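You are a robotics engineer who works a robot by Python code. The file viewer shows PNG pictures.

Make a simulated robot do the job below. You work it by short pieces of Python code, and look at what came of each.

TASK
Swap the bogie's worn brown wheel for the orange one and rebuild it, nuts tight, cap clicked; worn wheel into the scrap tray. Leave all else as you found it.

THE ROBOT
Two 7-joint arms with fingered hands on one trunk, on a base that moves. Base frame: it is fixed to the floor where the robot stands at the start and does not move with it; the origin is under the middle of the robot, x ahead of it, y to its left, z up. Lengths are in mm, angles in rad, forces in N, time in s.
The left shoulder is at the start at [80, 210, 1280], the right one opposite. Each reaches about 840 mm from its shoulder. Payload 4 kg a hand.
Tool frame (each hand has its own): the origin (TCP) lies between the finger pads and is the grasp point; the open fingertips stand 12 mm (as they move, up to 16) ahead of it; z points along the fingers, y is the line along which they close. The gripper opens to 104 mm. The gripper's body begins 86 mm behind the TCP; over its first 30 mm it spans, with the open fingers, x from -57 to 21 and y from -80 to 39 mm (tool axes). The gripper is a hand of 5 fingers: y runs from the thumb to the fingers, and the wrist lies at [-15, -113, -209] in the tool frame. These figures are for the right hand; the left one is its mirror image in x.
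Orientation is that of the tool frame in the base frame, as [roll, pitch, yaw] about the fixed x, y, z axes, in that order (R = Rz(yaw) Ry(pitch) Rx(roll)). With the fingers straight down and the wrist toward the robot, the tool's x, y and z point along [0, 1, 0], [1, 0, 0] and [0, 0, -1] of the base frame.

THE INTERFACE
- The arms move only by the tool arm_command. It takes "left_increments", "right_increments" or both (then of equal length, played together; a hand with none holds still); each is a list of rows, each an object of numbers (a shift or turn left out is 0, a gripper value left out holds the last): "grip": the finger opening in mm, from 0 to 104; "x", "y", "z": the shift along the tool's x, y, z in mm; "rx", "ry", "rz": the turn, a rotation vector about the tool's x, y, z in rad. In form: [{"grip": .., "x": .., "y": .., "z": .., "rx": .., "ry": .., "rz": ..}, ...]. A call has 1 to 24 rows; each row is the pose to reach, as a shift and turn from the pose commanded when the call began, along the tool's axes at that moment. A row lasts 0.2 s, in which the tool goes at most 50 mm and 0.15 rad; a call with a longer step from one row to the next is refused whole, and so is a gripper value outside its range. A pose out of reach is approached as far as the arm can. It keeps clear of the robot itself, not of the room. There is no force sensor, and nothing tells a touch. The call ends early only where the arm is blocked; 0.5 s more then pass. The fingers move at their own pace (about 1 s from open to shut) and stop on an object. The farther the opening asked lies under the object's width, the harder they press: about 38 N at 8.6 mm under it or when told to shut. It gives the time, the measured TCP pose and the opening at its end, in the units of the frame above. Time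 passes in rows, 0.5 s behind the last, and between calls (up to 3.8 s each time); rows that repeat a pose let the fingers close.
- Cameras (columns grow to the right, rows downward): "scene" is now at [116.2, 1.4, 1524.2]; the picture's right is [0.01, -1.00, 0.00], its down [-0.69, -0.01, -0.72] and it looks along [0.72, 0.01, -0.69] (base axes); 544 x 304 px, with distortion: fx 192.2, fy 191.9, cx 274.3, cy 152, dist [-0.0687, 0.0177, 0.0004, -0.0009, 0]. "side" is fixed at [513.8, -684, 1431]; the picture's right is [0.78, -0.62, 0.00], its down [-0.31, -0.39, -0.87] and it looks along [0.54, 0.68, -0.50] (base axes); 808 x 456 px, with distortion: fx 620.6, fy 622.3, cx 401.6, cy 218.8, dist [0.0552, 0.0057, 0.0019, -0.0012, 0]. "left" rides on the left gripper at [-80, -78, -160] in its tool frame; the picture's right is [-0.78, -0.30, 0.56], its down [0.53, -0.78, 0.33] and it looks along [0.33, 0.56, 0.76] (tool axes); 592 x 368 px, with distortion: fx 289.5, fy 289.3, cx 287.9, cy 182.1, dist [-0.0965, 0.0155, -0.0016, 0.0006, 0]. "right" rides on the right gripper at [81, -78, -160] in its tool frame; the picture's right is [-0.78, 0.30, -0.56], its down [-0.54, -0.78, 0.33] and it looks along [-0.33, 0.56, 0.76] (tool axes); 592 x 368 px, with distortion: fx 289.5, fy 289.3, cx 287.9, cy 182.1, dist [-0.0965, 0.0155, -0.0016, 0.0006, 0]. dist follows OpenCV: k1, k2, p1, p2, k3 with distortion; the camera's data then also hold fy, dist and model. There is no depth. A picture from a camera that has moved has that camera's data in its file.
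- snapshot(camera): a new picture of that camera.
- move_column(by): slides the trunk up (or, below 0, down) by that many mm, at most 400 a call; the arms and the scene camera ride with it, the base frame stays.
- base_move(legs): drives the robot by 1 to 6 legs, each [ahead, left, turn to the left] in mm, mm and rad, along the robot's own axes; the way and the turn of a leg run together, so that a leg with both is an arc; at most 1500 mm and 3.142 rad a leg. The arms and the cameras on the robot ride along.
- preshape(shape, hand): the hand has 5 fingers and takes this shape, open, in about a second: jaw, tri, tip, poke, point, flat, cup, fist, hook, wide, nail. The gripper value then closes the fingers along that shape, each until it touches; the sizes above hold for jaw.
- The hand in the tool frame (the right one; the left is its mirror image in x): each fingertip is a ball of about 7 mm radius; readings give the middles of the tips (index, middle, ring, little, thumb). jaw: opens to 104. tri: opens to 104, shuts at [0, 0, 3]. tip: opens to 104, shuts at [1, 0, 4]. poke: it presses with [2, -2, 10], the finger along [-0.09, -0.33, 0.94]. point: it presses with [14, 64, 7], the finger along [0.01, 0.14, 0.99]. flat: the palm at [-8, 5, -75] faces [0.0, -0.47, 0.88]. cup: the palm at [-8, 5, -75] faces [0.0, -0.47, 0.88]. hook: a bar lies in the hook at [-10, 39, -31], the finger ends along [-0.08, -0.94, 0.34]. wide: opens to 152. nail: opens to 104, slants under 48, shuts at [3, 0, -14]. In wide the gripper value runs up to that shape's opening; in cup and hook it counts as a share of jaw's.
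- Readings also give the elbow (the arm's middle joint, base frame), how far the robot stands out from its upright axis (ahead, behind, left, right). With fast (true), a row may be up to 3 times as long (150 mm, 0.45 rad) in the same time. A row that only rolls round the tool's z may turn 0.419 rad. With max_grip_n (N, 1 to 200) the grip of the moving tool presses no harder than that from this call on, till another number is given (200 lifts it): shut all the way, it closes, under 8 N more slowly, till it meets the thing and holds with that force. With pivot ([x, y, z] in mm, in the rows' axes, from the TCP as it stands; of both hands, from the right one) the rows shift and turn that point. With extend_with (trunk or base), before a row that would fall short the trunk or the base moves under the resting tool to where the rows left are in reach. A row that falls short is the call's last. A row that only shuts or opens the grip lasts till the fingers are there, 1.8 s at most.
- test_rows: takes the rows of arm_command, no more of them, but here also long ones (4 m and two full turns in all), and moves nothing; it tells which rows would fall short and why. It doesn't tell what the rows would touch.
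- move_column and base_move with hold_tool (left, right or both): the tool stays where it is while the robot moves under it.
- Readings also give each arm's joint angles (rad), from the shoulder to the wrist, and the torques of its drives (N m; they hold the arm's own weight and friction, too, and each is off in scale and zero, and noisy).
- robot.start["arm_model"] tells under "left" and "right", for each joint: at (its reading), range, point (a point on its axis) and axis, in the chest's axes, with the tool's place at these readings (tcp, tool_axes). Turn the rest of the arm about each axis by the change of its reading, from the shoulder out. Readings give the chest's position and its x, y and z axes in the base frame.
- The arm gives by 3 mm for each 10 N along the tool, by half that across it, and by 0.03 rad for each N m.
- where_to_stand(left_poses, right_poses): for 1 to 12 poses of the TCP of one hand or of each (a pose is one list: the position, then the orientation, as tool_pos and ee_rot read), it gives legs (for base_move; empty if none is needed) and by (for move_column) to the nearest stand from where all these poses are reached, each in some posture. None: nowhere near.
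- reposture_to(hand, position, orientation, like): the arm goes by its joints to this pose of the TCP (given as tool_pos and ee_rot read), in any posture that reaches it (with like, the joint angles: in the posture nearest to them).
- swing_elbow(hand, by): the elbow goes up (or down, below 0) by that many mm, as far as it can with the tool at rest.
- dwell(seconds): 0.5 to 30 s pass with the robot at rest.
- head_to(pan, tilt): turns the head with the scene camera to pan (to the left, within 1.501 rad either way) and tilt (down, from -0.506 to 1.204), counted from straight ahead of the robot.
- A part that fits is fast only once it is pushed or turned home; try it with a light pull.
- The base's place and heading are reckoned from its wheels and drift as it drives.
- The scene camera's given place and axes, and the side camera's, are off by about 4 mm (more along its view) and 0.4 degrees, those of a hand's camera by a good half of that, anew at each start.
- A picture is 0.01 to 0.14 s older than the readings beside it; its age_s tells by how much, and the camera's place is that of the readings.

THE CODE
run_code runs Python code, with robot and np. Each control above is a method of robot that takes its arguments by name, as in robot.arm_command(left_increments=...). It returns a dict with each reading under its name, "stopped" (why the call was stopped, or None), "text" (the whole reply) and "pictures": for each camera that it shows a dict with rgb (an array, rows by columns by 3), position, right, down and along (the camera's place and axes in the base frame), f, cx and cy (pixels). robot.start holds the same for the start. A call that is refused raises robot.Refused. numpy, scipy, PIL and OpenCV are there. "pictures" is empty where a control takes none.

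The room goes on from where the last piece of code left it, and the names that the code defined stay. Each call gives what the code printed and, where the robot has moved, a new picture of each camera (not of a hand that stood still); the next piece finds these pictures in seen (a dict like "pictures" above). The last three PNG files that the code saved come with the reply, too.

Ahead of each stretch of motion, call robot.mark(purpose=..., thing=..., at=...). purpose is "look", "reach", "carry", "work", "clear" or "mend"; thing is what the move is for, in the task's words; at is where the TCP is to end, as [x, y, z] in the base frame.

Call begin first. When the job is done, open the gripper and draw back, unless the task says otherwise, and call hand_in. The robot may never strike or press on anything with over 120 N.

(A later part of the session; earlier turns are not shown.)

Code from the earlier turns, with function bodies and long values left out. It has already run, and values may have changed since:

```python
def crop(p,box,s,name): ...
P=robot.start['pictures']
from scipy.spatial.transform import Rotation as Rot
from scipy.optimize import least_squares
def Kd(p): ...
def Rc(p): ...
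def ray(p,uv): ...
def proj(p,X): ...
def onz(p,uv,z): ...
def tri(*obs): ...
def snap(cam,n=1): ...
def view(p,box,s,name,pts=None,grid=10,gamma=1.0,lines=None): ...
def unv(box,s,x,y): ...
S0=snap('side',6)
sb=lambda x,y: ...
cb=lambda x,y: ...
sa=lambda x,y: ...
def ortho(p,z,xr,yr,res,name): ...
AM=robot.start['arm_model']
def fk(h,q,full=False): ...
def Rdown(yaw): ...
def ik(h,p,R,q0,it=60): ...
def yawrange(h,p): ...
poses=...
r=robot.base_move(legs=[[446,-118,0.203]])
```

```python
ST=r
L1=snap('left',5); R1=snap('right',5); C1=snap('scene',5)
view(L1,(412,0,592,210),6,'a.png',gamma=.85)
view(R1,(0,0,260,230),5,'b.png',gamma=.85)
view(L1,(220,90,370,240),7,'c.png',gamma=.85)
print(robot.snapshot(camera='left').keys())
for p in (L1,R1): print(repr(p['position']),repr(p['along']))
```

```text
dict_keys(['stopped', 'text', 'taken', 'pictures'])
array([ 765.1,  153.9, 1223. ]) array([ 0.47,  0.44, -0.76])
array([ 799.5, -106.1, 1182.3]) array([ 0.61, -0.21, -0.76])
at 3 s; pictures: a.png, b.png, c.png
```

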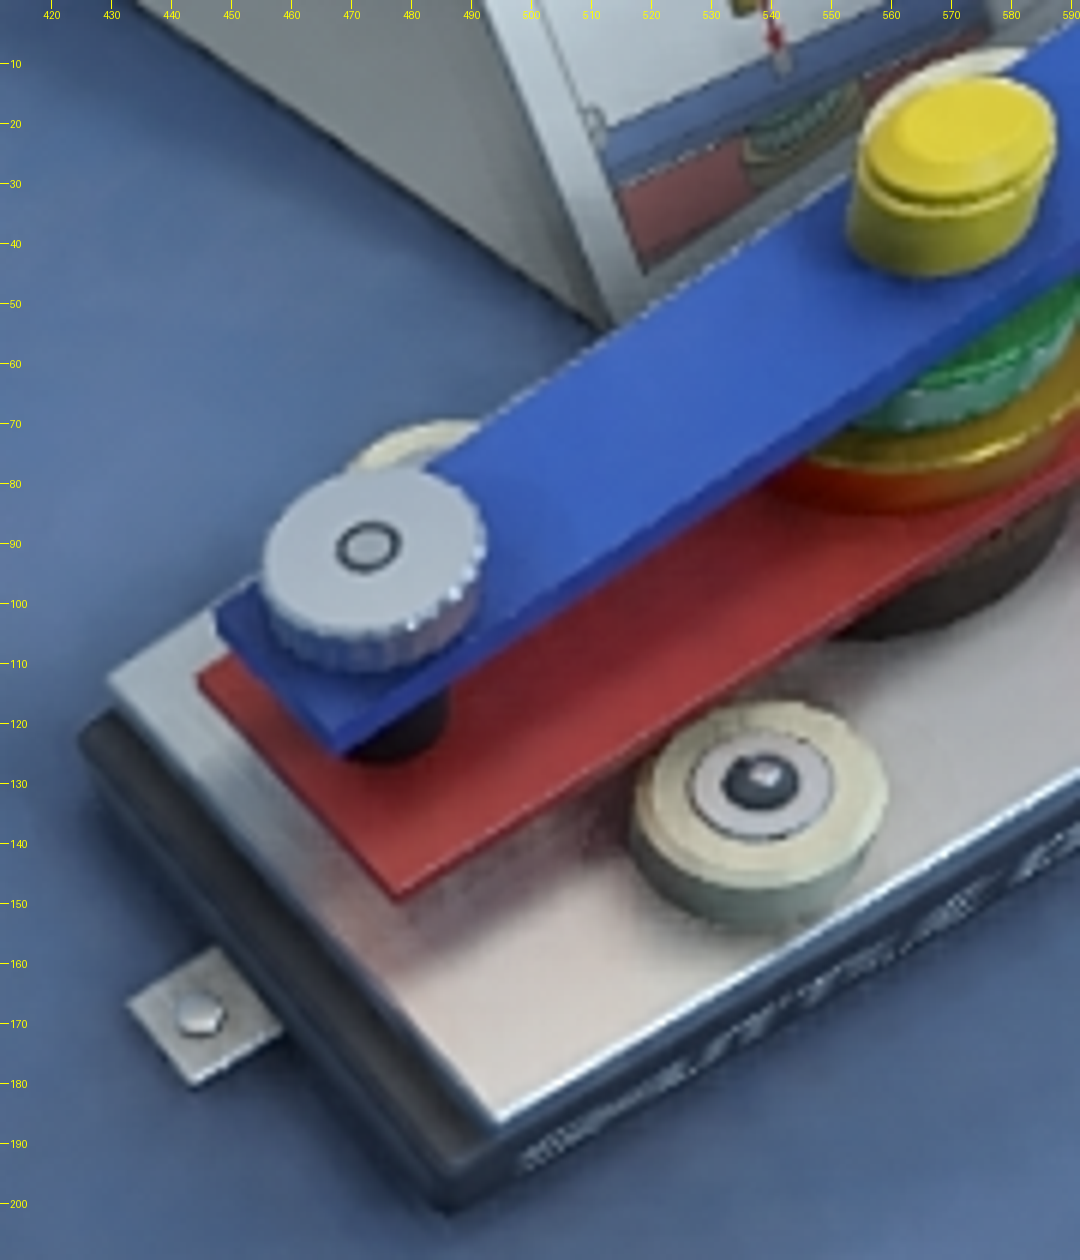

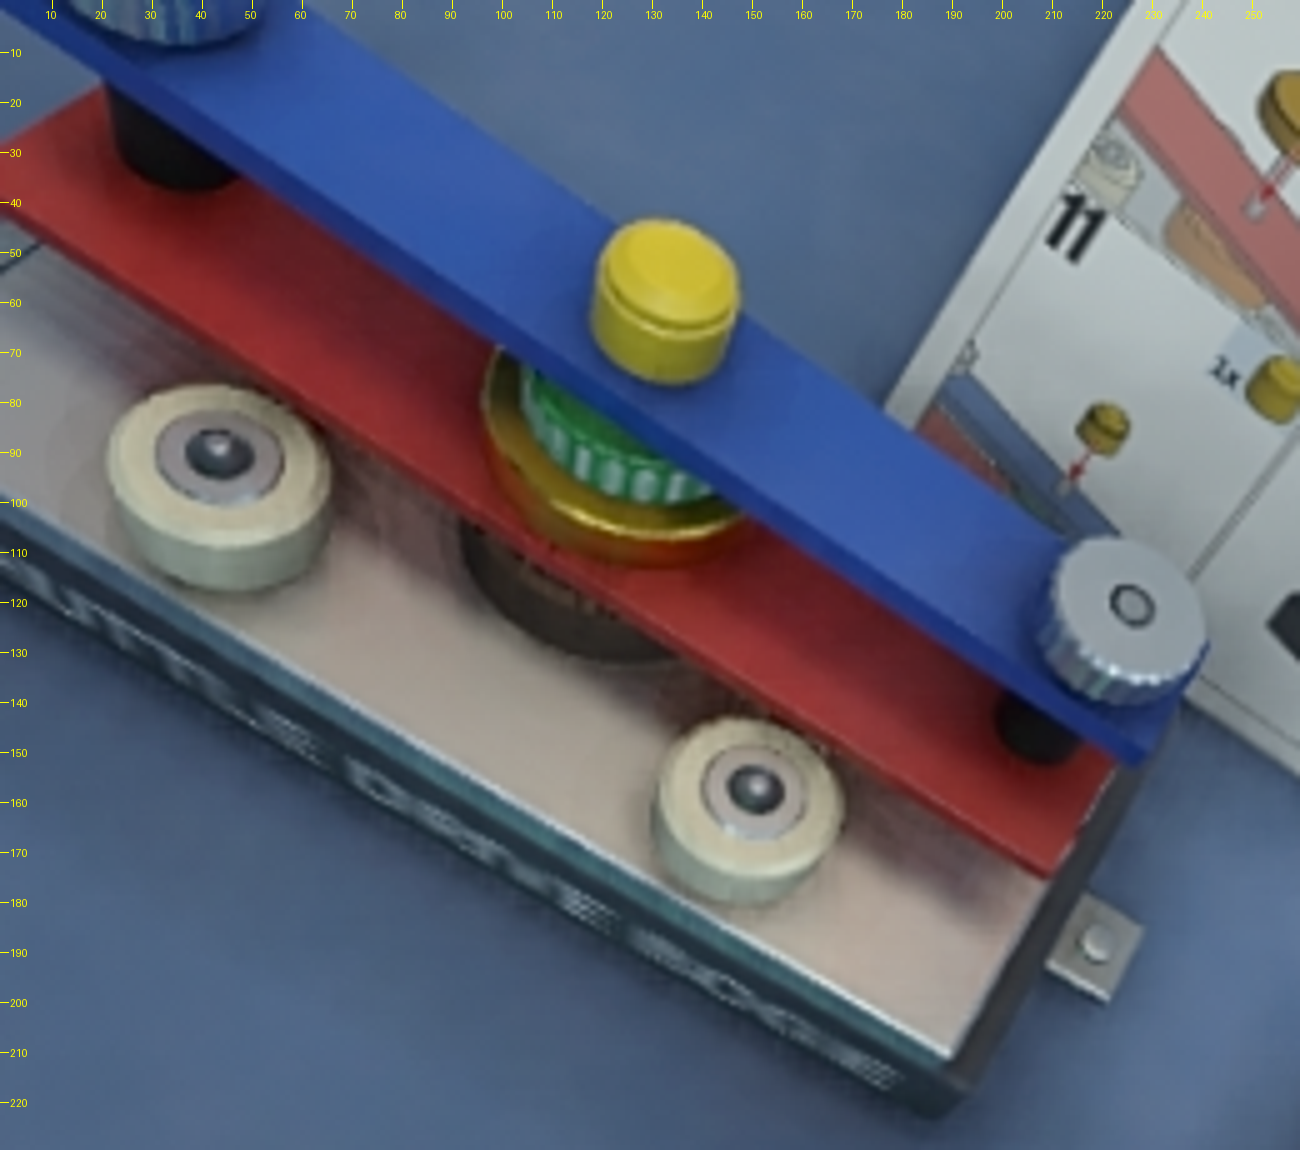

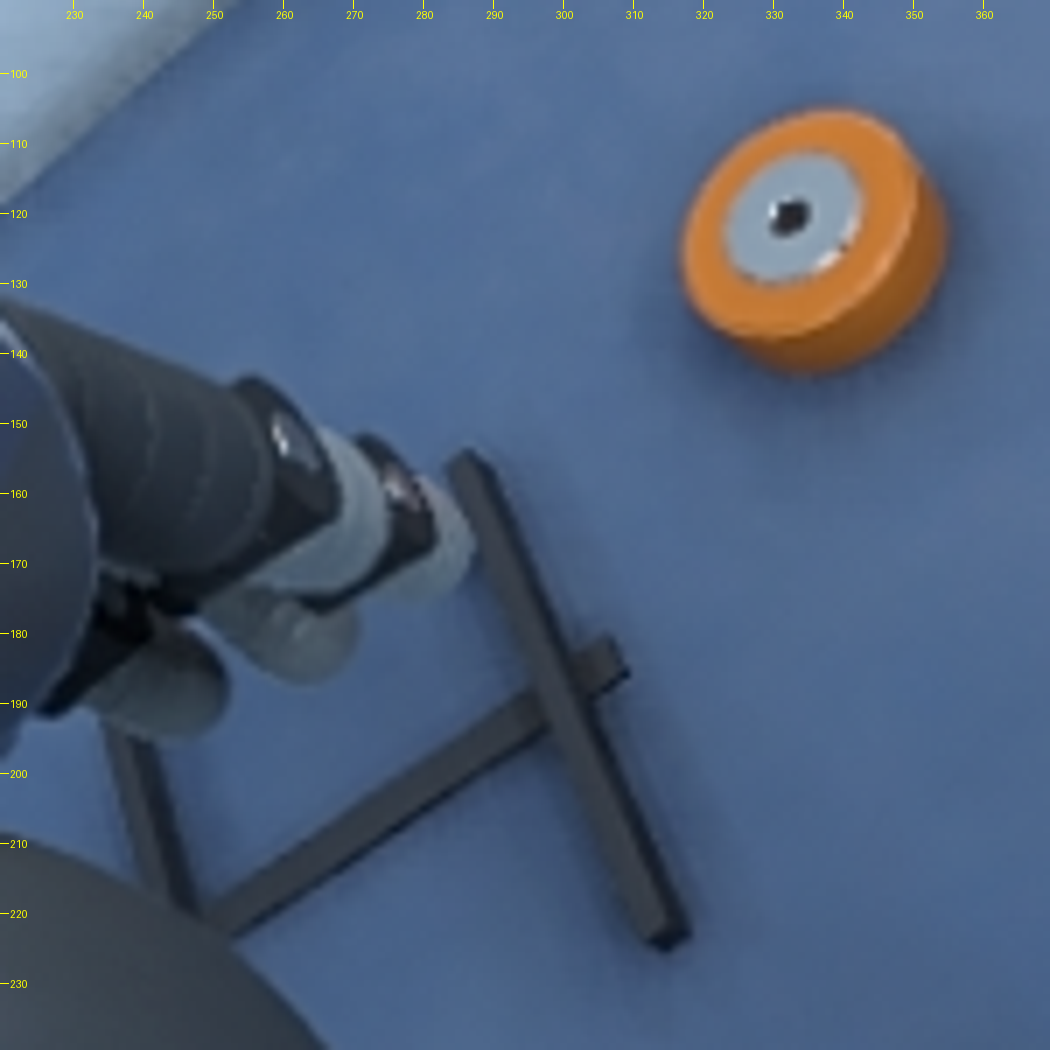

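```python
s7=lambda x,y:unv((255,180),7,x,y); l6=lambda x,y:unv((412,0),6,x,y); r5=lambda x,y:unv((0,0),5,x,y)
names='x y yaw a zn zc ru rv zr bl bw zb rl rw zred pl pw zp tv zt'.split()
g0=dict(x=950,y=0,yaw=.21,a=90,zn=975,zc=983,ru=42,rv=53,zr=915,bl=105,bw=15,zb=962,rl=105,rw=26,zred=927,pl=115,pw=58,zp=893,tv=138,zt=860)
def mp(g,n):
    D={'nutL':(0,g['a'],g['zn']),'nutR':(0,-g['a'],g['zn']),'cap':(0,0,g['zc']),'rollL':(-g['ru'],g['rv'],g['zr']),'rollR':(-g['ru'],-g['rv'],g['zr']),'tabL':(0,g['tv'],g['zt']),'tabR':(0,-g['tv'],g['zt'])}
    for k,(l,w,z) in dict(b=('bl','bw','zb'),r=('rl','rw','zred'),p=('pl','pw','zp')).items():
        for f,su in (('F',-1),('B',1)):
            for e,sv in(('L',1),('R',-1)): D[k+f+e]=(su*g[w],sv*g[l],g[z])
    u,v,z=D[n]; c,s=np.cos(g['yaw']),np.sin(g['yaw'])
    return np.array([g['x']+c*u-s*v,g['y']+s*u+c*v,z])
OB={'S':(S0,s7,dict(nutL=(317,117),nutR=(945,390),cap=(614,226),rollL=(321,487),rollR=(680,666),bFL=(220,177),bFR=(965,520),bBR=(1061,450),rFL=(190,337),rFR=(925,697),rBR=(1098,571),pFL=(85,513),pFR=(842,908),pBR=(1205,652),tabR=(1112,950))),
'L':(L1,l6,dict(nutL=(368,547),cap=(962,125),rollL=(761,781),bFL=(338,738),bBL=(216,612),rFL=(398,893),rBL=(198,680),pFL=(498,1118),pBL=(108,678),tabL=(200,1013))),
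'R':(R1,r5,dict(cap=(667,256),nutR=(1131,605),rollL=(218,454),rollR=(755,789),bFR=(1146,752),rFR=(1052,873),pFR=(949,1056),tabR=(1096,941)))}
def adj(p,d):
    # d: shift (cam axes) and rotvec (cam axes)
    R=Rc(p); q=dict(p); q['position']=p['position']+R.T@d[:3]
    R2=Rot.from_rotvec(d[3:]).as_matrix().T@R; q['right'],q['down'],q['along']=R2; return q
def res(x):
    g=dict(zip(names,x)); out=[]
    for i,(k,(p,f,o)) in enumerate(OB.items()):
        d=x[len(names)+6*i:][:6]; q=adj(p,d)
        for n,uv in o.items(): out+=list((proj(q,mp(g,n))[0]-f(*uv))/.4)
        out+=list(d/(np.r_[[12]*3,[.012]*3] if k=='S' else np.r_[[1.7]*3,[.004]*3]))
    return np.array(out)
sol=least_squares(res,np.r_[[g0[n] for n in names],np.zeros(18)],x_scale='jac')
G=dict(zip(names,sol.x)); sd=np.sqrt(np.diag(np.linalg.inv(sol.jac.T@sol.jac)))
print({k:(round(v,3),round(s,2)) for (k,v),s in zip(G.items(),sd)}); print(sol.x[len(names):].reshape(3,6)*[1,1,1,1e3,1e3,1e3]); print(np.round(sol.fun,1))
SA,LA,RA=[adj(OB[k][0],sol.x[len(names)+6*i:][:6]) for i,k in enumerate('SLR')]
def W(u,v,z):
    c,s=np.cos(G['yaw']),np.sin(G['yaw']); return np.array([G['x']+c*u-s*v,G['y']+s*u+c*v,z])
def B(X):
    c,s=np.cos(G['yaw']),np.sin(G['yaw']); dx,dy=X[0]-G['x'],X[1]-G['y']; return np.array([c*dx+s*dy,-s*dx+c*dy,X[2]])
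l7=lambda x,y:unv((220,90),7,x,y)
for n,a,b in [('orange',s7(446,95),l7(790,217)),('H3 top',sb(265,292),l7(663,927)),('H4 top',sb(541,165),l7(462,457))]:
    X,e=tri((SA,a),(LA,b)); print(n,B(X),e)
print('base bottom FR',B(tri((SA,s7(880,1082)),(RA,r5(940,1118)))[0]))
```

```text
{'x': (np.float64(949.571), np.float64(2.07)), 'y': (np.float64(6.607), np.float64(1.39)), 'yaw': (np.float64(0.221), np.float64(0.0)), 'a': (np.float64(92.527), np.float64(0.82)), 'zn': (np.float64(971.159), np.float64(2.5)), 'zc': (np.float64(976.193), np.float64(2.45)), 'ru': (np.float64(39.843), np.float64(0.47)), 'rv': (np.float64(54.045), np.float64(0.51)), 'zr': (np.float64(908.048), np.float64(3.02)), 'bl': (np.float64(109.992), np.float64(0.96)), 'bw': (np.float64(15.334), np.float64(0.27)), 'zb': (np.float64(955.934), np.float64(2.62)), 'rl': (np.float64(110.207), np.float64(0.99)), 'rw': (np.float64(27.769), np.float64(0.35)), 'zred': (np.float64(920.015), np.float64(2.92)), 'pl': (np.float64(114.487), np.float64(1.05)), 'pw': (np.float64(59.127), np.float64(0.59)), 'zp': (np.float64(886.506), np.float64(3.2)), 'tv': (np.float64(137.288), np.float64(1.32)), 'zt': (np.float64(851.695), np.float64(3.53))}
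[[ 3.94  1.92  7.15  1.81 -6.69 -7.93]
 [-0.32  0.54 -0.8   1.39  3.73  1.18]
 [ 0.12 -0.19  0.83  1.13 -1.97  1.26]]
[-0.1 -0.1  0.5  0.  -0.1 -0.2  1.   0.2  0.7  0.4 -0.6  0.3 -0.3 -1.4  0.   0.9  0.  -0.1  0.2 -1.2 -0.   1.2 -0.  -0.3 -0.4  1.2 -1.3 -1.3  0.3  0.5  0.3
  0.2  0.6  0.2 -0.6 -0.7  0.6  0.9 -0.2 -0.6  0.1 -0.1 -0.4 -0.6 -0.1 -0.  -0.4  0.6 -0.1 -0.7 -0.8  1.   0.7 -0.2  0.8 -0.2 -0.2  0.3 -0.5  0.3  0.9  0.3
  1.4  1.1  0.3 -0.8 -1.1 -0.  -0.5 -0.7 -0.5  0.7 -0.6  0.   0.3 -0.3  0.7 -0.2  0.1 -0.1  0.5  0.3 -0.5  0.3]
orange [158.73 224.72 869.31] [0.37, 0.37]
H3 top [ 31.88 325.48 855.42] [0.39, 0.39]
H4 top [169.59 325.36 856.64] [0.42, 0.42]
base bottom FR [ -59.25 -124.27  848.43]
at 3 s; pictures: none, as the robot has not moved
```

```python
YAW0=0.218; OX,OY=949.6,6.6
def W(u,v,z):
    c,s=np.cos(YAW0),np.sin(YAW0); return np.array([OX+c*u-s*v,OY+s*u+c*v,z],float)
def B(X):
    c,s=np.cos(YAW0),np.sin(YAW0); dx,dy=X[0]-OX,X[1]-OY; return np.array([c*dx+s*dy,-s*dx+c*dy,X[2]])
RB=Rot.from_euler('z',YAW0).as_matrix()
def meas(h,r=None):
    r=r or ST; return np.array(r[h+'_tool_pos'],float),Rot.from_euler('xyz',r[h+'_ee_rot']).as_matrix()
CMD={h:meas(h) for h in('left','right')}
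def yaw_of(R): 
    y=RB.T@R[:,1]; return np.arctan2(y[1],y[0])
CUR={h:dict(p=B(CMD[h][0]),yaw=yaw_of(CMD[h][1]),g=104.,tilt=np.zeros(2)) for h in CMD}
def Rof(s): return RB@Rot.from_rotvec([s['tilt'][0],s['tilt'][1],0]).as_matrix()@Rdown(s['yaw'])
def seg(s0,pts,yaw=None,g=None,vmax=45,v0=18,v1=8,rad=45,acc=14,gspan=(0,.8),yspan=(0,.9),tilt=None):
    P=[np.array(s0['p'],float)]+[np.array(p,float) for p in pts]; C=[P[0]]
    for i in range(1,len(P)-1):
        a,b,c=P[i-1],P[i],P[i+1]; la,lc=np.linalg.norm(b-a),np.linalg.norm(c-b)
        rr=rad[i-1] if hasattr(rad,'__len__') else rad
        ra=min(rr,la*(.5 if i>1 else 1)); rc=min(rr,lc*(.5 if i<len(P)-2 else 1))
        A=b+(a-b)/la*ra; Cc=b+(c-b)/lc*rc
        for t in np.linspace(0,1,12): C.append((1-t)**2*A+2*t*(1-t)*b+t*t*Cc)
    C.append(P[-1]); C=np.array(C); S=np.r_[0,np.cumsum(np.linalg.norm(np.diff(C,axis=0),axis=1))]; L=S[-1]
    yaw=s0['yaw'] if yaw is None else yaw; g=s0['g'] if g is None else g; tilt=s0['tilt'] if tilt is None else np.array(tilt,float)
    for n in range(1,80):
        i=np.arange(n); st=np.minimum(np.minimum(v0+acc*i,v1+acc*(n-1-i)),vmax).astype(float)
        if st.sum()>=L and abs(yaw-s0['yaw'])/(n*(yspan[1]-yspan[0]))<=.14: break
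    ss=np.cumsum(st)/st.sum()*L; out=[]
    for k,s in enumerate(ss):
        f=(k+1)/n; fy=np.clip((f-yspan[0])/(yspan[1]-yspan[0]),0,1); fg=np.clip((f-gspan[0])/(gspan[1]-gspan[0]),0,1)
        out.append(dict(p=np.array([np.interp(s,S,C[:,j]) for j in range(3)]),yaw=s0['yaw']+(yaw-s0['yaw'])*fy,g=s0['g']+(g-s0['g'])*fg,tilt=s0['tilt']+(tilt-s0['tilt'])*f))
    return out
class Plan:
    def __init__(s,h): s.h=h; s.rows=[]
    @property
    def last(s): return s.rows[-1] if s.rows else CUR[s.h]
    def to(s,*pts,**k): s.rows+=seg(s.last,pts,**k); return s
    def grip(s,g,n=1):
        for i in range(n): s.rows.append(dict(s.last,g=g))
        return s
    def wait(s,n): return s.grip(s.last['g'],n)
    def dz(s,d,v=8,**k): return s.to(s.last['p']+[0,0,d],vmax=v,v0=v,v1=v,**k)
    def turn(s,yaw,dz=0,w=.35,g=None):
        a=s.last; n=int(np.ceil(abs(yaw-a['yaw'])/w))
        for i in range(1,n+1): s.rows.append(dict(a,yaw=a['yaw']+(yaw-a['yaw'])*i/n,p=a['p']+[0,0,dz*i/n],g=a['g'] if g is None else g))
        return s
def mkrows(h,states):
    p0,R0=CMD[h]; rows=[]
    for s in states:
        d=R0.T@(W(*s['p'])-p0); w=Rot.from_matrix(R0.T@Rof(s)).as_rotvec()
        rows.append(dict(grip=float(np.clip(s['g'],0,104)),x=float(d[0]),y=float(d[1]),z=float(d[2]),rx=float(w[0]),ry=float(w[1]),rz=float(w[2])))
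    return rows
LOG=[]
def status(h,r=None):
    r=r or ST; p,R=meas(h,r); c=CUR[h]; e=RB.T@Rot.from_matrix(R@Rof(c).T).as_rotvec()
    print(h,'at',B(p),'err',B(p)-c['p'],'yaw',round(c['yaw'],3),'roterr mrad',e*1e3,'w',r[h+'_gripper_width'],'t',r['t'])
    print('   tips',r[h+'_fingertips'],'\n   q',r[h+'_joint angles'],'tq',r[h+'_joint torques'],'chest z',r['chest position'][2])
def run(*plans,F=None,quiet=False):
    global ST
    n=max(len(p.rows) for p in plans)
    for p in plans: p.wait(n-len(p.rows))
    nc=int(np.ceil(n/24)); cuts=[0]+[min(n,24*(i+1)) for i in range(nc)]
    for a,b in zip(cuts,cuts[1:]):
        kw={p.h+'_increments':mkrows(p.h,p.rows[a:b]) for p in plans}
        if F is not None: kw['max_grip_n']=F
        ST=robot.arm_command(**kw)
        for p in plans:
            s=p.rows[b-1]; CUR[p.h]=dict(s); CMD[p.h]=(W(*s['p']),Rof(s)); LOG.append((p.h,dict(s),{k:v for k,v in ST.items() if k!='pictures'}))
        if ST['stopped']:
            print('STOPPED',ST['stopped']); print(ST['text']); raise RuntimeError('stopped')
    if not quiet:
        for p in plans: status(p.h)
    return ST
def test(p): print(robot.test_rows(**{p.h+'_increments':mkrows(p.h,p.rows[:24])})['text'])
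def mark(purpose,thing,at): robot.mark(purpose=purpose,thing=thing,at=[round(float(x),1) for x in W(*at)])
PICS=[]
def pic(h,n=4):
    p=snap(h,n); p['tool']=meas(h) if h in CMD else None; p['hand']=h; p['tips']=np.array(ST[h+'_fingertips']) if h in CMD else None; PICS.append(p); return p
for p,h in((L1,'left'),(R1,'right')): p['tool']=meas(h); p['hand']=h; p['tips']=np.array(ST[h+'_fingertips'])
mark('reach','cap',(0,0,1008))
ST=robot.preshape(shape='tri',hand='right'); print(ST['right_fingertips'])
pl=Plan('right').to((0,0,1025),(0,0,1008),yaw=0,g=48,rad=30)
run(pl); R2=pic('right')
```

```text
[[7.4, 58.1, 3.2], [-9.3, 58.6, 4.0], [-24.4, -7.6, -52.7], [-35.4, -9.6, -55.8], [0.9, -59.3, 2.4]]
right at [  -1.77   -1.96 1008.2 ] err [-1.77 -1.96  0.2 ] yaw 0.0 roterr mrad [-5.   -1.59 -0.79] w 47.4 t 7.0
   tips [[7.9, 30.8, 4.1], [-9.4, 31.4, 3.9], [-25.7, -7.4, -54.0], [-36.5, -8.5, -61.6], [0.0, -32.7, 2.7]] 
   q [-0.281, 0.538, -0.271, 1.749, -0.187, -1.7, 0.468] tq [-0.33, 10.03, 0.89, 4.22, -0.32, 0.69, -0.05] chest z 1279.5
at 7 s; pictures: scene, right, side
```

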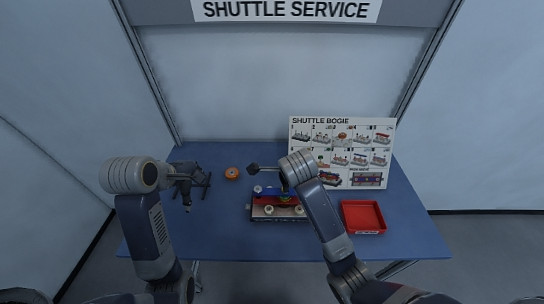

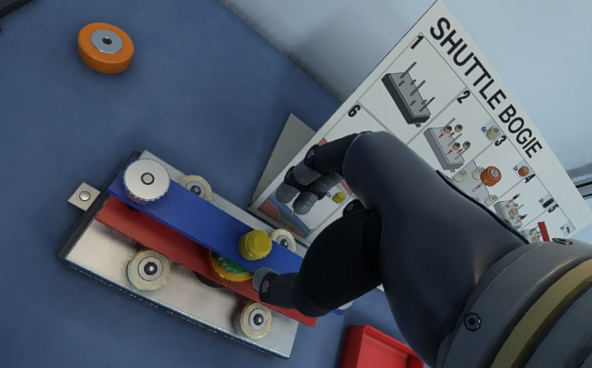

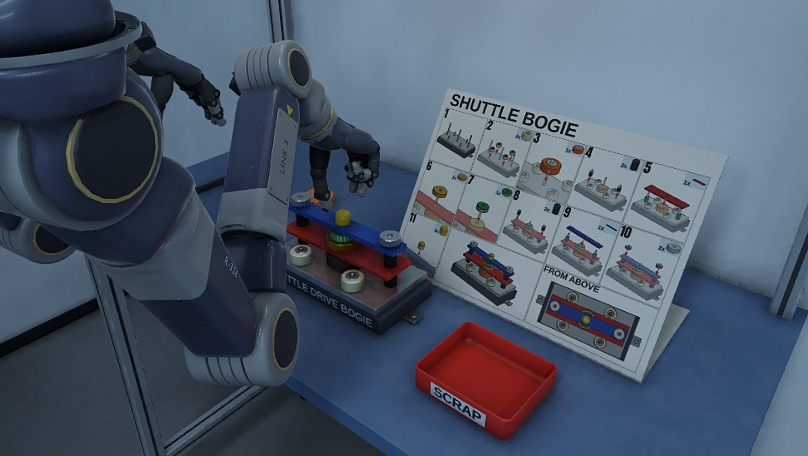

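```python
view(R2,(45,140,205,310),7,'a.png',gamma=.85)
view(R2,(190,130,360,368),5,'b.png',gamma=.85)
S2=pic('side'); view(S2,(280,130,420,270),7,'c.png',gamma=.7)
```

```text
at 7 s; pictures: a.png, b.png, c.png
```

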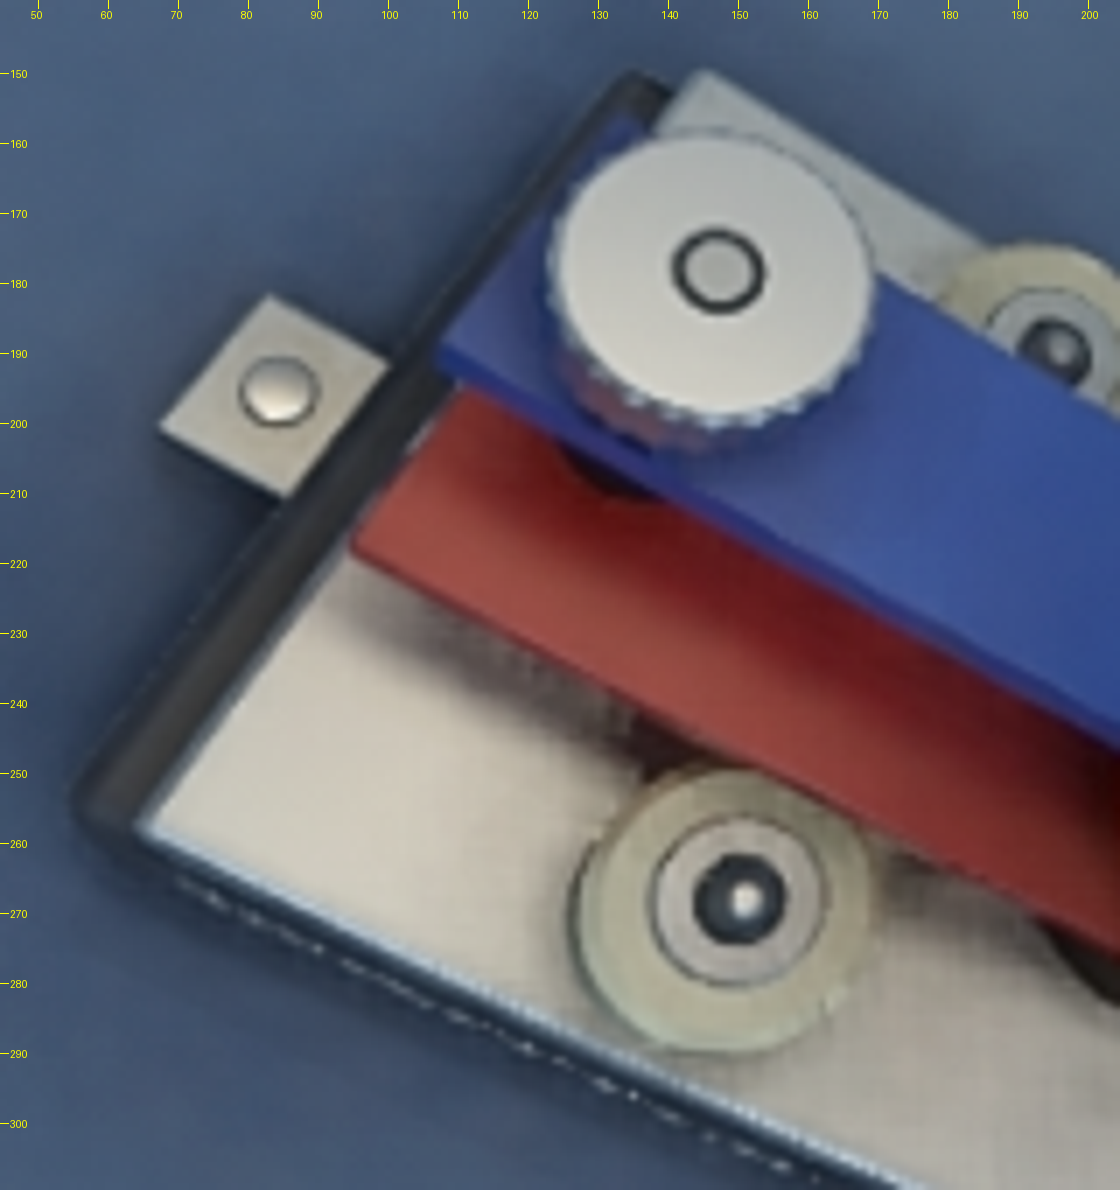

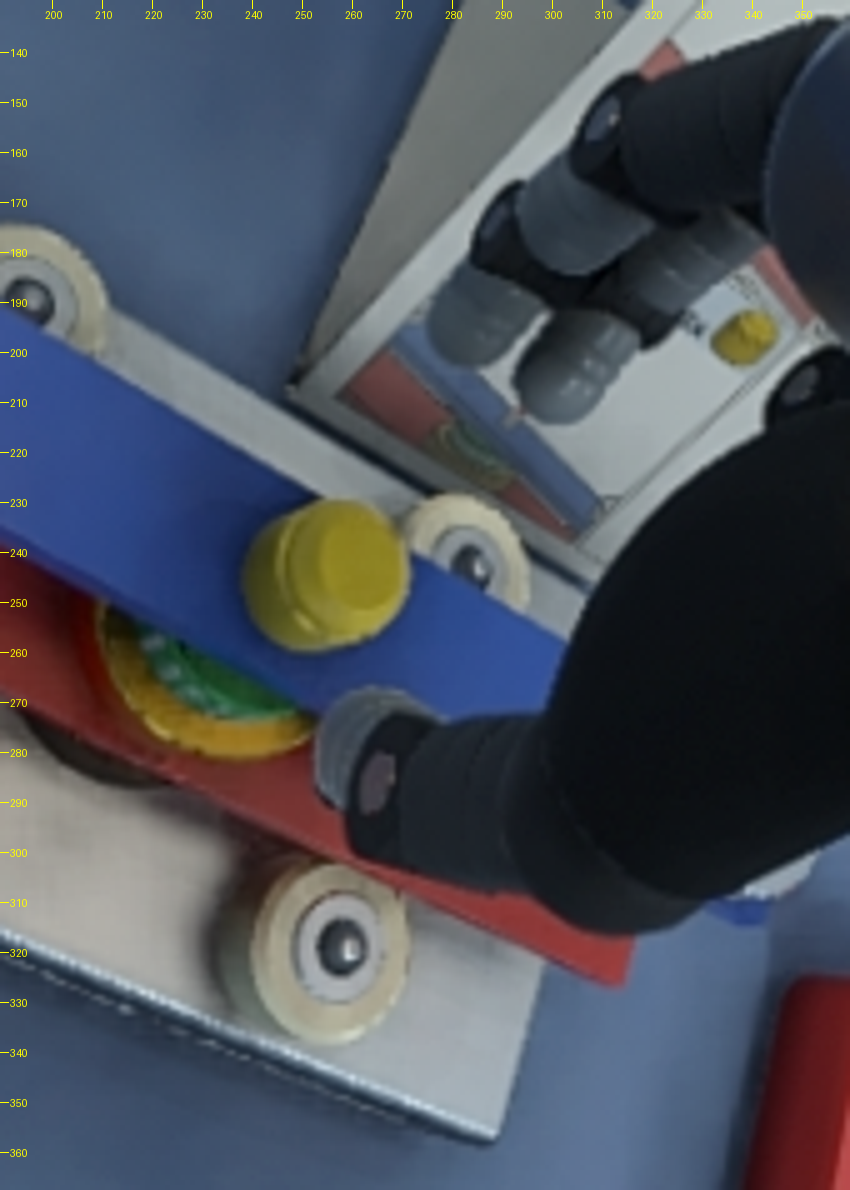

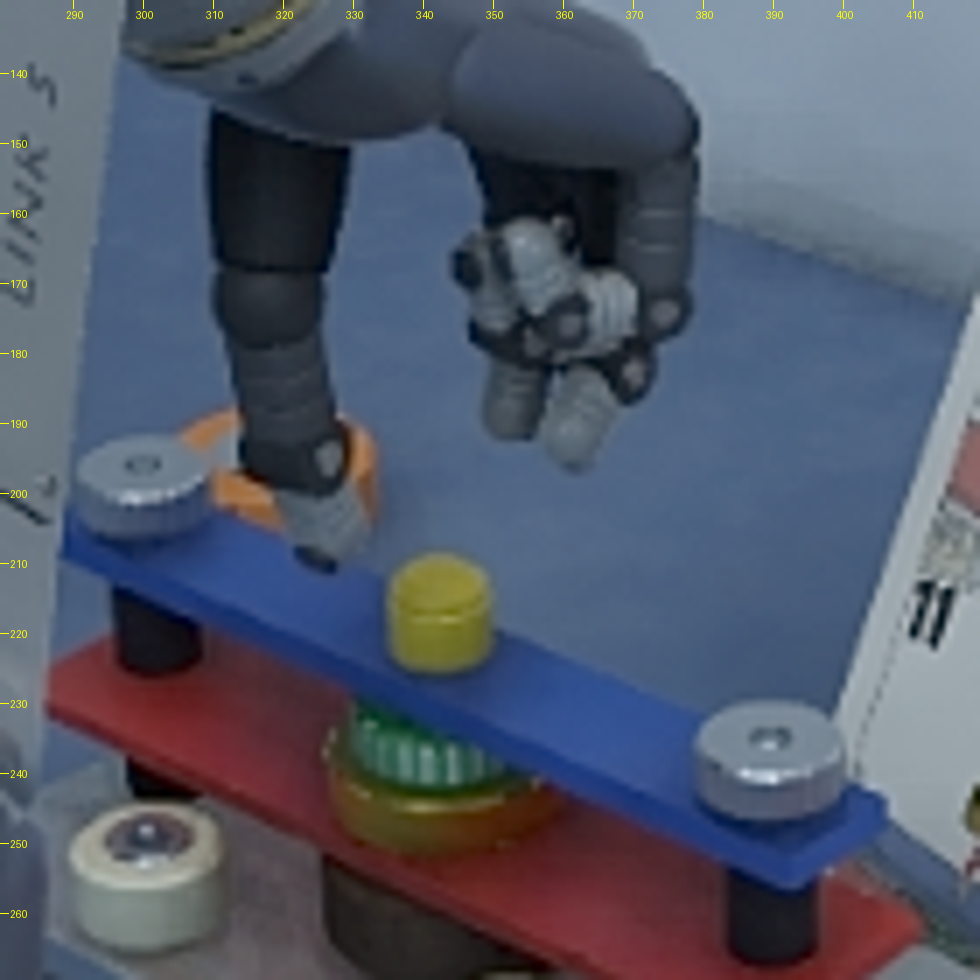

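```python
fa=lambda x,y:unv((45,140),7,x,y); fb=lambda x,y:unv((190,130),5,x,y)
mk=lambda f,o:{k:f(*v) for k,v in o.items()}
S0['hand']='side'
OBS=[(p,mk(f,o)) for p,f,o in OB.values()]
OBS.append((R2,{**mk(fa,dict(nutL=(719,271),rollL=(740,899),rollBL=(1055,353),tabL=(279,391),bFL=(438,345),bBL=(628,115),rFL=(350,545),pFL=(140,824),pBL=(704,70))),**mk(fb,dict(cap=(362,568),rollR=(341,946),rollBR=(470,567),rFR=(627,985),pFR=(497,1134),tip0=(475,319),tip1=(562,378),tip4=(372,745)))}))
_mp=mp
def mp2(g,n,p):
    if n.startswith('tip'): return p['tool'][0]+p['tool'][1]@p['tips'][int(n[3])]
    if n in('rollBL','rollBR'): return _mp(dict(g,ru=-g['ru']),'roll'+n[-1])
    if n in EXTRA: 
        u,v,z=EXTRA[n](g); c,s=np.cos(g['yaw']),np.sin(g['yaw']); return np.array([g['x']+c*u-s*v,g['y']+s*u+c*v,z])
    return _mp(g,n)
EXTRA={}
def bundle(verbose=True):
    global G,CAL
    N=len(names); hi={'side':0,'left':1,'right':2}
    def res(x,det=False):
        g=dict(zip(names,x)); out=[]; D=x[N:N+18].reshape(3,6); E=x[N+18:].reshape(-1,6); dd=[]
        for i,(p,o) in enumerate(OBS):
            q=adj(p,D[hi[p['hand']]]+E[i]); ks=list(o)
            e=proj(q,[mp2(g,n,p) for n in ks])-np.array([o[n] for n in ks]); dd.append({k:tuple(np.round(v,1).tolist()) for k,v in zip(ks,e) if np.abs(v).max()>.8})
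            out+=list((e/np.array([[1.0 if k.startswith('tip') else .4] for k in ks])).ravel())
            out+=list(E[i]/(np.r_[[.4]*3,[.0012]*3]*(.05 if p['hand']=='side' else 1)))
        out+=list(D[0]/np.r_[[12]*3,[.012]*3])+list((D[1:]/np.r_[[1.7]*3,[.004]*3]).ravel())
        return dd if det else np.array(out)
    sol=least_squares(res,np.r_[[G.get(n,g0[n]) for n in names],np.zeros(18+6*len(OBS))],x_scale='jac')
    G=dict(zip(names,sol.x)); sd=np.sqrt(np.diag(np.linalg.inv(sol.jac.T@sol.jac)))
    CAL=dict(zip(hi,sol.x[N:N+18].reshape(3,6)))
    print(' '.join(f'{k}={v:.2f}±{s:.1f}' for (k,v),s in zip(G.items(),sd)))
    print('centre in B',B([G['x'],G['y'],0]),'yaw rel mrad',(G['yaw']-YAW0)*1e3,sd[2]*1e3)
    for k in CAL: print(k,CAL[k]*[1,1,1,1e3,1e3,1e3])
    print('per pic',sol.x[N+18:].reshape(-1,6)*[1,1,1,1e3,1e3,1e3]); print(res(sol.x,True))
def cal(p): return adj(p,CAL[p['hand']])
bundle()
print(proj(cal(R2),[R2['tool'][0]+R2['tool'][1]@t for t in R2['tips']]))
for p in (R1,R2,L1): print(p['tool'][1].T@(p['position']-p['tool'][0]), (Rc(p)@p['tool'][1]).ravel()*100)
```

```text
x=948.40±0.8 y=3.45±0.6 yaw=0.22±0.0 a=92.45±0.4 zn=972.77±1.4 zc=977.73±1.3 ru=40.09±0.2 rv=54.05±0.2 zr=909.50±1.5 bl=109.98±0.4 bw=15.38±0.2 zb=957.75±1.4 rl=110.27±0.5 rw=27.75±0.2 zred=921.91±1.5 pl=114.48±0.5 pw=59.08±0.3 zp=888.04±1.6 tv=137.32±0.6 zt=853.32±1.8
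centre in B [-1.85 -2.82  0.  ] yaw rel mrad 0.7945447102576386 2.467382099103518
side [ 3.44  1.64  3.13  1.28 -5.02 -7.16]
left [ 0.75 -0.25 -3.06  2.64  5.52  3.01]
right [ 2.16  1.4  -0.65 -2.13 -0.33 -1.07]
per pic [[ 0.    0.    0.    0.   -0.   -0.  ]
 [ 0.04 -0.01 -0.17  0.24  0.5   0.27]
 [ 0.11 -0.09 -0.03  0.32 -0.36  0.6 ]
 [ 0.01  0.16 -0.   -0.51  0.33 -0.7 ]]
[{}, {}, {}, {'cap': (-0.3, -0.9), 'tip1': (0.7, -0.9), 'tip4': (0.5, 1.8)}]
[[284.36 193.26]
 [302.78 204.56]
 [369.11 248.4 ]
 [392.76 256.68]
 [264.57 280.71]]
[  81.21  -77.75 -158.66] [-77.42  29.47 -56.01 -53.53 -77.71  33.11 -33.77  55.62  75.94]
[  82.54  -78.54 -159.44] [-77.75  29.52 -55.52 -53.43 -77.57  33.58 -33.16  55.78  76.09]
[ -80.88  -77.39 -159.2 ] [-77.63 -29.53  55.69  53.41 -77.74  33.23  33.48  55.54  76.12]
at 7 s; pictures: none, as the robot has not moved
```

```python
def T(p,R): M=np.eye(4); M[:3,:3]=R; M[:3,3]=p; return M
def Tc(p): return T(p['position'],Rc(p).T)
def sh(M): return np.r_[M[:3,3],Rot.from_matrix(M[:3,:3]).as_rotvec()*1e3]
inv=np.linalg.inv
P['right']['tool']=meas('right',robot.start); P['left']['tool']=meas('left',robot.start)
for p in (P['right'],R1,R2,P['left'],L1): print(sh(inv(T(*p['tool']))@Tc(p)))
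X=inv(T(*R1['tool']))@Tc(R1)
print('cam-derived err',sh(inv(T(*CMD['right']))@Tc(R2)@inv(X)))
print('reading err',sh(inv(T(*CMD['right']))@T(*R2['tool'])))
def fkT(h,r):
    x,R=fk(h,r[h+'_joint angles']); C=np.array(r['chest axes']).T; return T(np.array(r['chest position'])+C@x,C@R)
for rr,p in ((robot.start,P['right']),(r,R1),(ST,R2)): print('fk vs reading',sh(inv(fkT('right',rr))@T(*p['tool'])),'fk vs cam',sh(inv(fkT('right',rr))@Tc(p)@inv(X)))
print(ST['text'])
```

```text
[  80.14  -77.72 -159.28 -676.39  672.77 2503.4 ]
[  81.21  -77.75 -158.66 -679.44  671.5  2505.46]
[  82.54  -78.54 -159.44 -670.84  675.98 2507.08]
[  -80.02   -78.13  -160.58  -671.19  -673.41 -2507.6 ]
[  -80.88   -77.39  -159.2   -674.48  -671.52 -2507.52]
cam-derived err [ 0.58 -2.2  -0.52 -2.95  1.81 -0.91]
reading err [-1.96 -1.77 -0.2  -1.59 -5.    0.79]
fk vs reading [0.38 2.46 2.52 2.14 0.89 1.53] fk vs cam [-0.25  2.77  1.99  1.95  2.25 -1.44]
fk vs reading [-0.71  0.27  1.63  4.56  2.97  0.72] fk vs cam [-0.71  0.27  1.63  4.56  2.97  0.72]
fk vs reading [-1.88  1.63  1.81  3.92 -2.33 -0.11] fk vs cam [ 0.67  1.2   1.47  2.57  4.48 -1.79]
t: 7.0
left_tool_pos: [823.7, 249.4, 1064.5]
left_ee_rot: [-3.14, 0.0, 1.78]
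left_gripper_width: 103.7
left_shape: jaw
left_fingertips: [[-5.9, 58.6, 3.1], [10.8, 59.6, 4.4], [28.4, 59.6, -0.7], [43.4, 58.0, -18.3], [-0.3, -59.5, 2.3]]
left_joint angles: [0.234, 0.456, -0.077, 2.189, 0.138, -1.997, -0.054]
left_joint torques: [-0.08, 8.03, 0.23, 2.94, 0.0, 0.88, 0.04]
left_elbow: [582.4, 202.7, 999.7]
right_tool_pos: [948.3, 4.3, 1008.2]
right_ee_rot: [3.14, 0.005, 1.788]
right_gripper_width: 47.4
right_shape: tri
right_fingertips: [[7.9, 30.8, 4.1], [-9.4, 31.4, 3.9], [-25.7, -7.4, -54.0], [-36.5, -8.5, -61.6], [0.0, -32.7, 2.7]]
right_joint angles: [-0.281, 0.538, -0.271, 1.749, -0.187, -1.7, 0.468]
right_joint torques: [-0.33, 10.03, 0.89, 4.22, -0.32, 0.69, -0.05]
right_elbow: [696.9, -198.2, 1012.6]
right joints allow a turn about the tool's z of: [2.793, -3.665]
trunk travel left (down, up): [-655.0, 185.0]
robot x, y, heading: [448.8, -70.8, 0.211]
stands out: [570.0, 270.0, 297.0, 289.0]
chest position: [451.3, -68.3, 1279.5]
chest axes: [[0.9782, 0.2077, -0.0022], [-0.2077, 0.9782, -0.0005], [0.002, 0.0009, 1.0]]
head pan, tilt: [0.014, 0.764]
at 7 s; pictures: none, as the robot has not moved
```

```python
def Tv(v): return T(v[:3],Rot.from_rotvec(v[3:]).as_matrix())
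def camat(p,M):
    q=dict(p); q['position']=M[:3,3].copy(); q['right'],q['down'],q['along']=M[:3,:3].T; return q
# nominal (given) camera-in-tool, by averaging
def nomX(ps):
    Ms=[inv(T(*p['tool']))@Tc(p) for p in ps]
    return T(np.mean([M[:3,3] for M in Ms],0),Rot.from_matrix([M[:3,:3] for M in Ms]).mean().as_matrix())
XN={'right':nomX([P['right'],R1,R2]),'left':nomX([P['left'],L1])}
XN['right'][:3,3]=[81,-78,-159.6]; XN['left'][:3,3]=[-80.4,-78,-159.8]
def bundle(show=True):
    global G,XC,SIDE
    N=len(names); hi={'side':0,'left':1,'right':2}
    def res(x,det=False):
        g=dict(zip(names,x)); out=[]; D=x[N:N+18].reshape(3,6); E=x[N+18:].reshape(-1,6); dd=[]
        for i,(p,o) in enumerate(OBS):
            h=p['hand']; ks=list(o)
            if h=='side': q=camat(p,Tc(p)@Tv(D[0])); out+=list(E[i]); Tt=None
            else:
                Tt=T(*p['tool'])@Tv(E[i]); q=camat(p,Tt@XN[h]@Tv(D[hi[h]]))
                sg=np.r_[[.8]*3,[2.]*3]
                out+=list(np.r_[E[i][:3],E[i][3:]*1e3]/sg)+list(sh(inv(Tt)@Tc(p)@inv(XN[h]))/sg)
            pts=[(Tt[:3,3]+Tt[:3,:3]@p['tips'][int(n[3])]) if n.startswith('tip') else mp2(g,n,p) for n in ks]
            e=proj(q,pts)-np.array([o[n] for n in ks]); dd.append({k:tuple(np.round(v,1).tolist()) for k,v in zip(ks,e) if np.abs(v).max()>.8})
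            out+=list((e/np.array([[1.0 if k.startswith('tip') else .4] for k in ks])).ravel())
            if det: p['Tt']=Tt; p['fit']=q
        out+=list(D[0]/np.r_[[12]*3,[.012]*3])+list((D[1:]/np.r_[[1.7]*3,[.004]*3]).ravel())
        return dd if det else np.array(out)
    sol=least_squares(res,np.r_[[G.get(n,g0[n]) for n in names],np.zeros(18+6*len(OBS))],x_scale='jac')
    G=dict(zip(names,sol.x)); sd=np.sqrt(np.diag(np.linalg.inv(sol.jac.T@sol.jac))); D=sol.x[N:N+18].reshape(3,6)
    XC={h:XN[h]@Tv(D[hi[h]]) for h in XN}; SIDE=Tc(S0)@Tv(D[0])
    print(' '.join(f'{k}={v:.2f}±{s:.1f}' for (k,v),s in zip(G.items(),sd)))
    print('centre in B',B([G['x'],G['y'],0]),'yaw rel mrad',(G['yaw']-YAW0)*1e3,sd[2]*1e3)
    print(D*[1,1,1,1e3,1e3,1e3]); print(res(sol.x,True))
bundle()
Tt=R2['Tt']; print('tool true',B(Tt[:3,3]),'cap in tool',Tt[:3,:3].T@(mp(G,'cap')-Tt[:3,3]))
print('cap direct',Tt[:3,:3].T@(onz(R2['fit'],OBS[3][1]['cap'],G['zc'])-Tt[:3,3]))
```

```text
x=947.32±1.0 y=4.78±0.7 yaw=0.22±0.0 a=92.12±0.4 zn=973.39±1.5 zc=978.34±1.4 ru=39.93±0.2 rv=53.85±0.3 zr=910.38±1.7 bl=109.56±0.5 bw=15.31±0.2 zb=958.40±1.5 rl=109.82±0.5 rw=27.63±0.2 zred=922.70±1.6 pl=114.00±0.5 pw=58.82±0.3 zp=888.95±1.7 tv=136.69±0.6 zt=854.31±1.9
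centre in B [-2.62 -1.29  0.  ] yaw rel mrad 0.11330386689978322 2.5746988341155195
[[ 1.1   0.86  6.85  1.16 -4.7  -6.62]
 [ 0.63  0.06 -2.17  2.27  5.13  3.32]
 [ 0.4   0.9  -1.17 -2.56 -0.59 -0.23]]
[{}, {}, {}, {'cap': (-0.2, -0.8), 'tip1': (0.5, -1.0), 'tip4': (0.3, 1.8)}]
tool true [  -2.17   -0.5  1007.88] cap in tool [-0.69 -0.5  29.55]
cap direct [-1.07 -0.99 29.55]
at 7 s; pictures: none, as the robot has not moved
```

```python
CAP=np.array([-0.8,-0.2,971.6])
mark('reach','cap',CAP)
pl=Plan('right').to(CAP,g=40,vmax=20,v0=16,v1=7).grip(0)
run(pl,F=30); Rcap0=pic('right')
view(Rcap0,(215,170,345,300),7,'a.png',gamma=.7)
view(pic('side'),(290,170,400,270),8,'b.png',gamma=.7)
```

```text
right at [ -2.07  -1.49 973.3 ] err [-1.27 -1.29  1.7 ] yaw 0.0 roterr mrad [-5.   -1.59 -0.79] w 17.3 t 9.2
   tips [[8.2, 14.0, 4.0], [-9.4, 16.8, 3.0], [-25.7, -7.4, -54.0], [-36.9, -8.1, -61.6], [-0.8, -17.4, 2.2]] 
   q [-0.274, 0.452, -0.279, 1.721, -0.206, -1.59, 0.489] tq [-0.56, 8.71, 0.27, 4.62, -0.17, 0.37, -0.02] chest z 1280.0
at 9 s; pictures: scene, right, side, a.png, b.png
```

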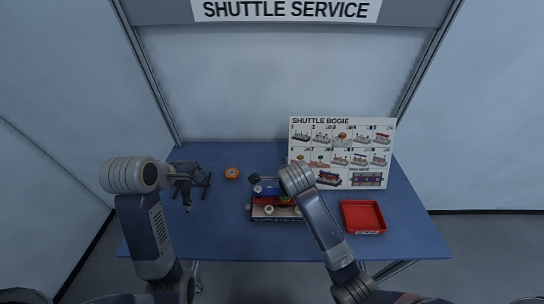

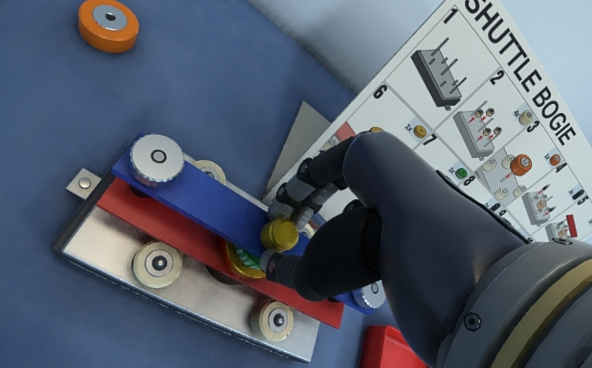

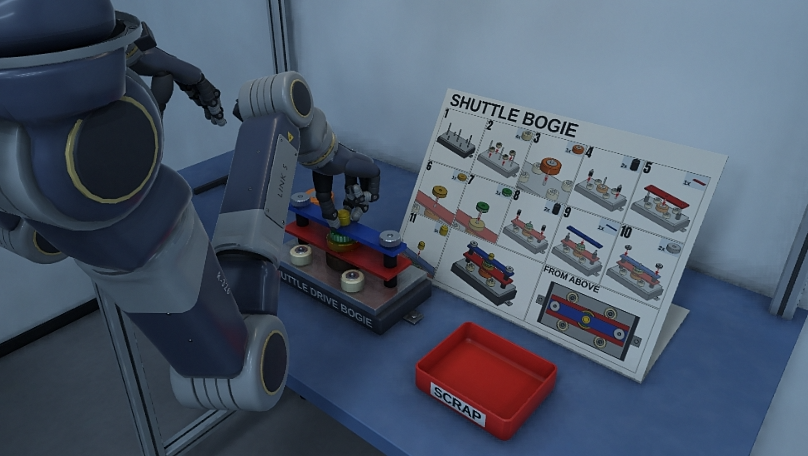

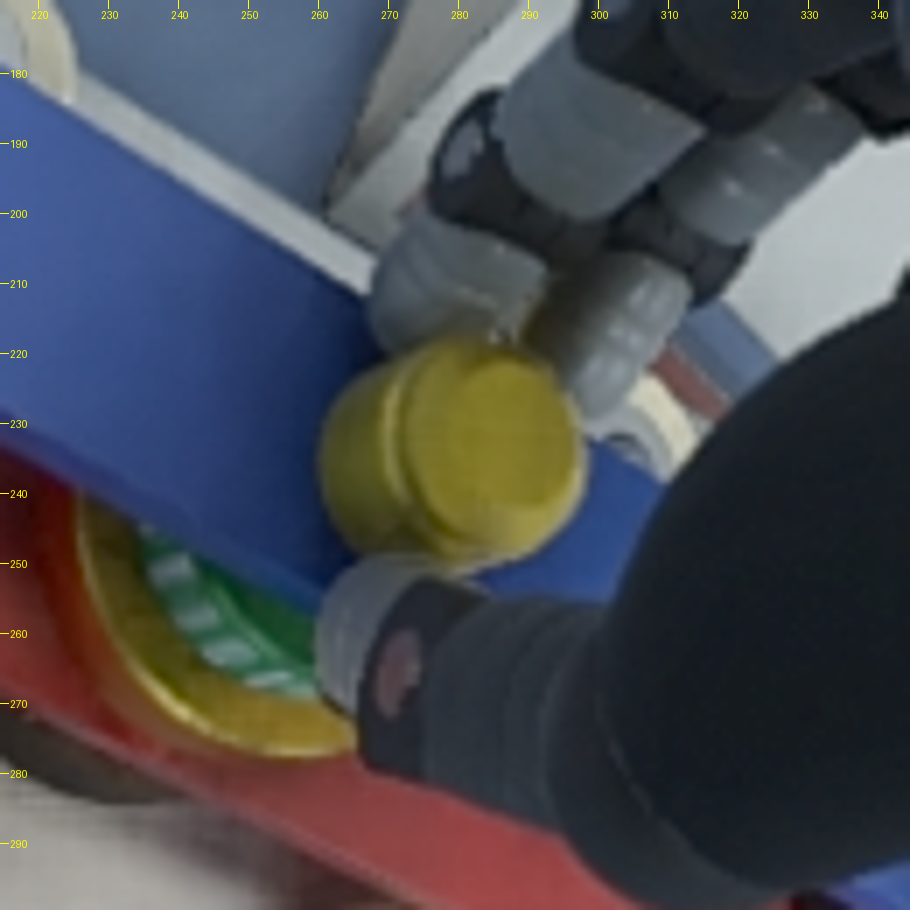

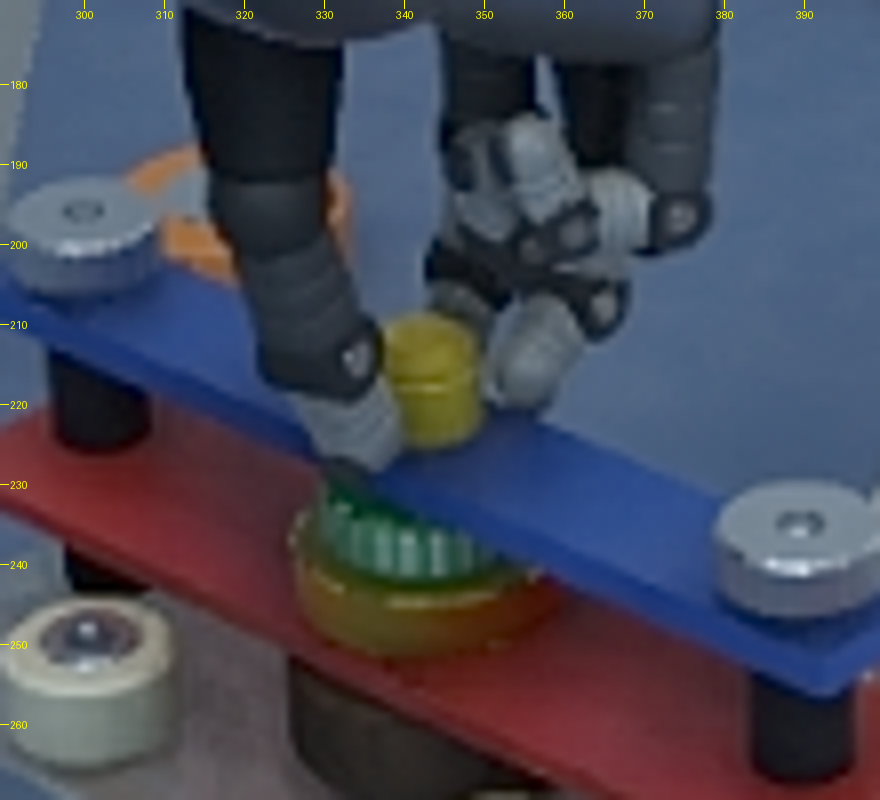

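```python
mark('work','cap',CAP+[0,0,32])
pl=Plan('right').to(CAP+[0,0,32],vmax=8,v0=4,v1=8,acc=1)
run(pl); Rcap1=pic('right')
view(Rcap1,(215,170,345,300),7,'a.png',gamma=.7)
view(pic('side'),(290,150,400,250),8,'b.png',gamma=.7)
SA=camat(S0,SIDE)
for n,obs in [('base bottom FR',((SA,s7(880,1082)),(R1['fit'],r5(940,1118)))),('base bottom FL',((SA,s7(78,648)),(L1['fit'],l6(450,1212)))),('tabL corner',((R2['fit'],fa(160,426)),(L1['fit'],l6(194,1080)))),('tabL corner2',((R2['fit'],fa(269,294)),(L1['fit'],l6(128,1003)))),('tabR corner',((SA,s7(1117,1001)),(R1['fit'],r5(1110,997)))),('card BL',((R2['fit'],fb(290,395)),(L1['fit'],l6(612,335))))]:
    X,e=tri(*obs); print(n,B(X),e)
```

```text
right at [  -1.27   -0.64 1005.2 ] err [-0.47 -0.44  1.6 ] yaw 0.0 roterr mrad [-3.   -1.59  1.21] w 11.5 t 10.7
   tips [[9.7, 17.1, 4.9], [-9.2, 8.8, 2.3], [-25.1, -5.2, -65.8], [-37.2, -5.9, -70.5], [-1.7, -9.7, 1.6]] 
   q [-0.283, 0.527, -0.269, 1.744, -0.19, -1.684, 0.469] tq [-0.23, 9.54, 0.7, 4.36, -0.32, 0.69, -0.03] chest z 1280.0
base bottom FR [ -61.8  -125.21  851.34] [0.0, 0.0]
base bottom FL [-61.6  121.35 848.24] [0.18, 0.18]
tabL corner [-14.18 144.59 853.72] [0.19, 0.19]
tabL corner2 [  9.71 145.31 849.72] [0.17, 0.17]
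tabR corner [ -13.75 -147.79  853.28] [0.14, 0.14]
card BL [ 82.26 -22.71 846.82] [0.2, 0.2]
at 11 s; pictures: scene, right, side, a.png, b.png
```

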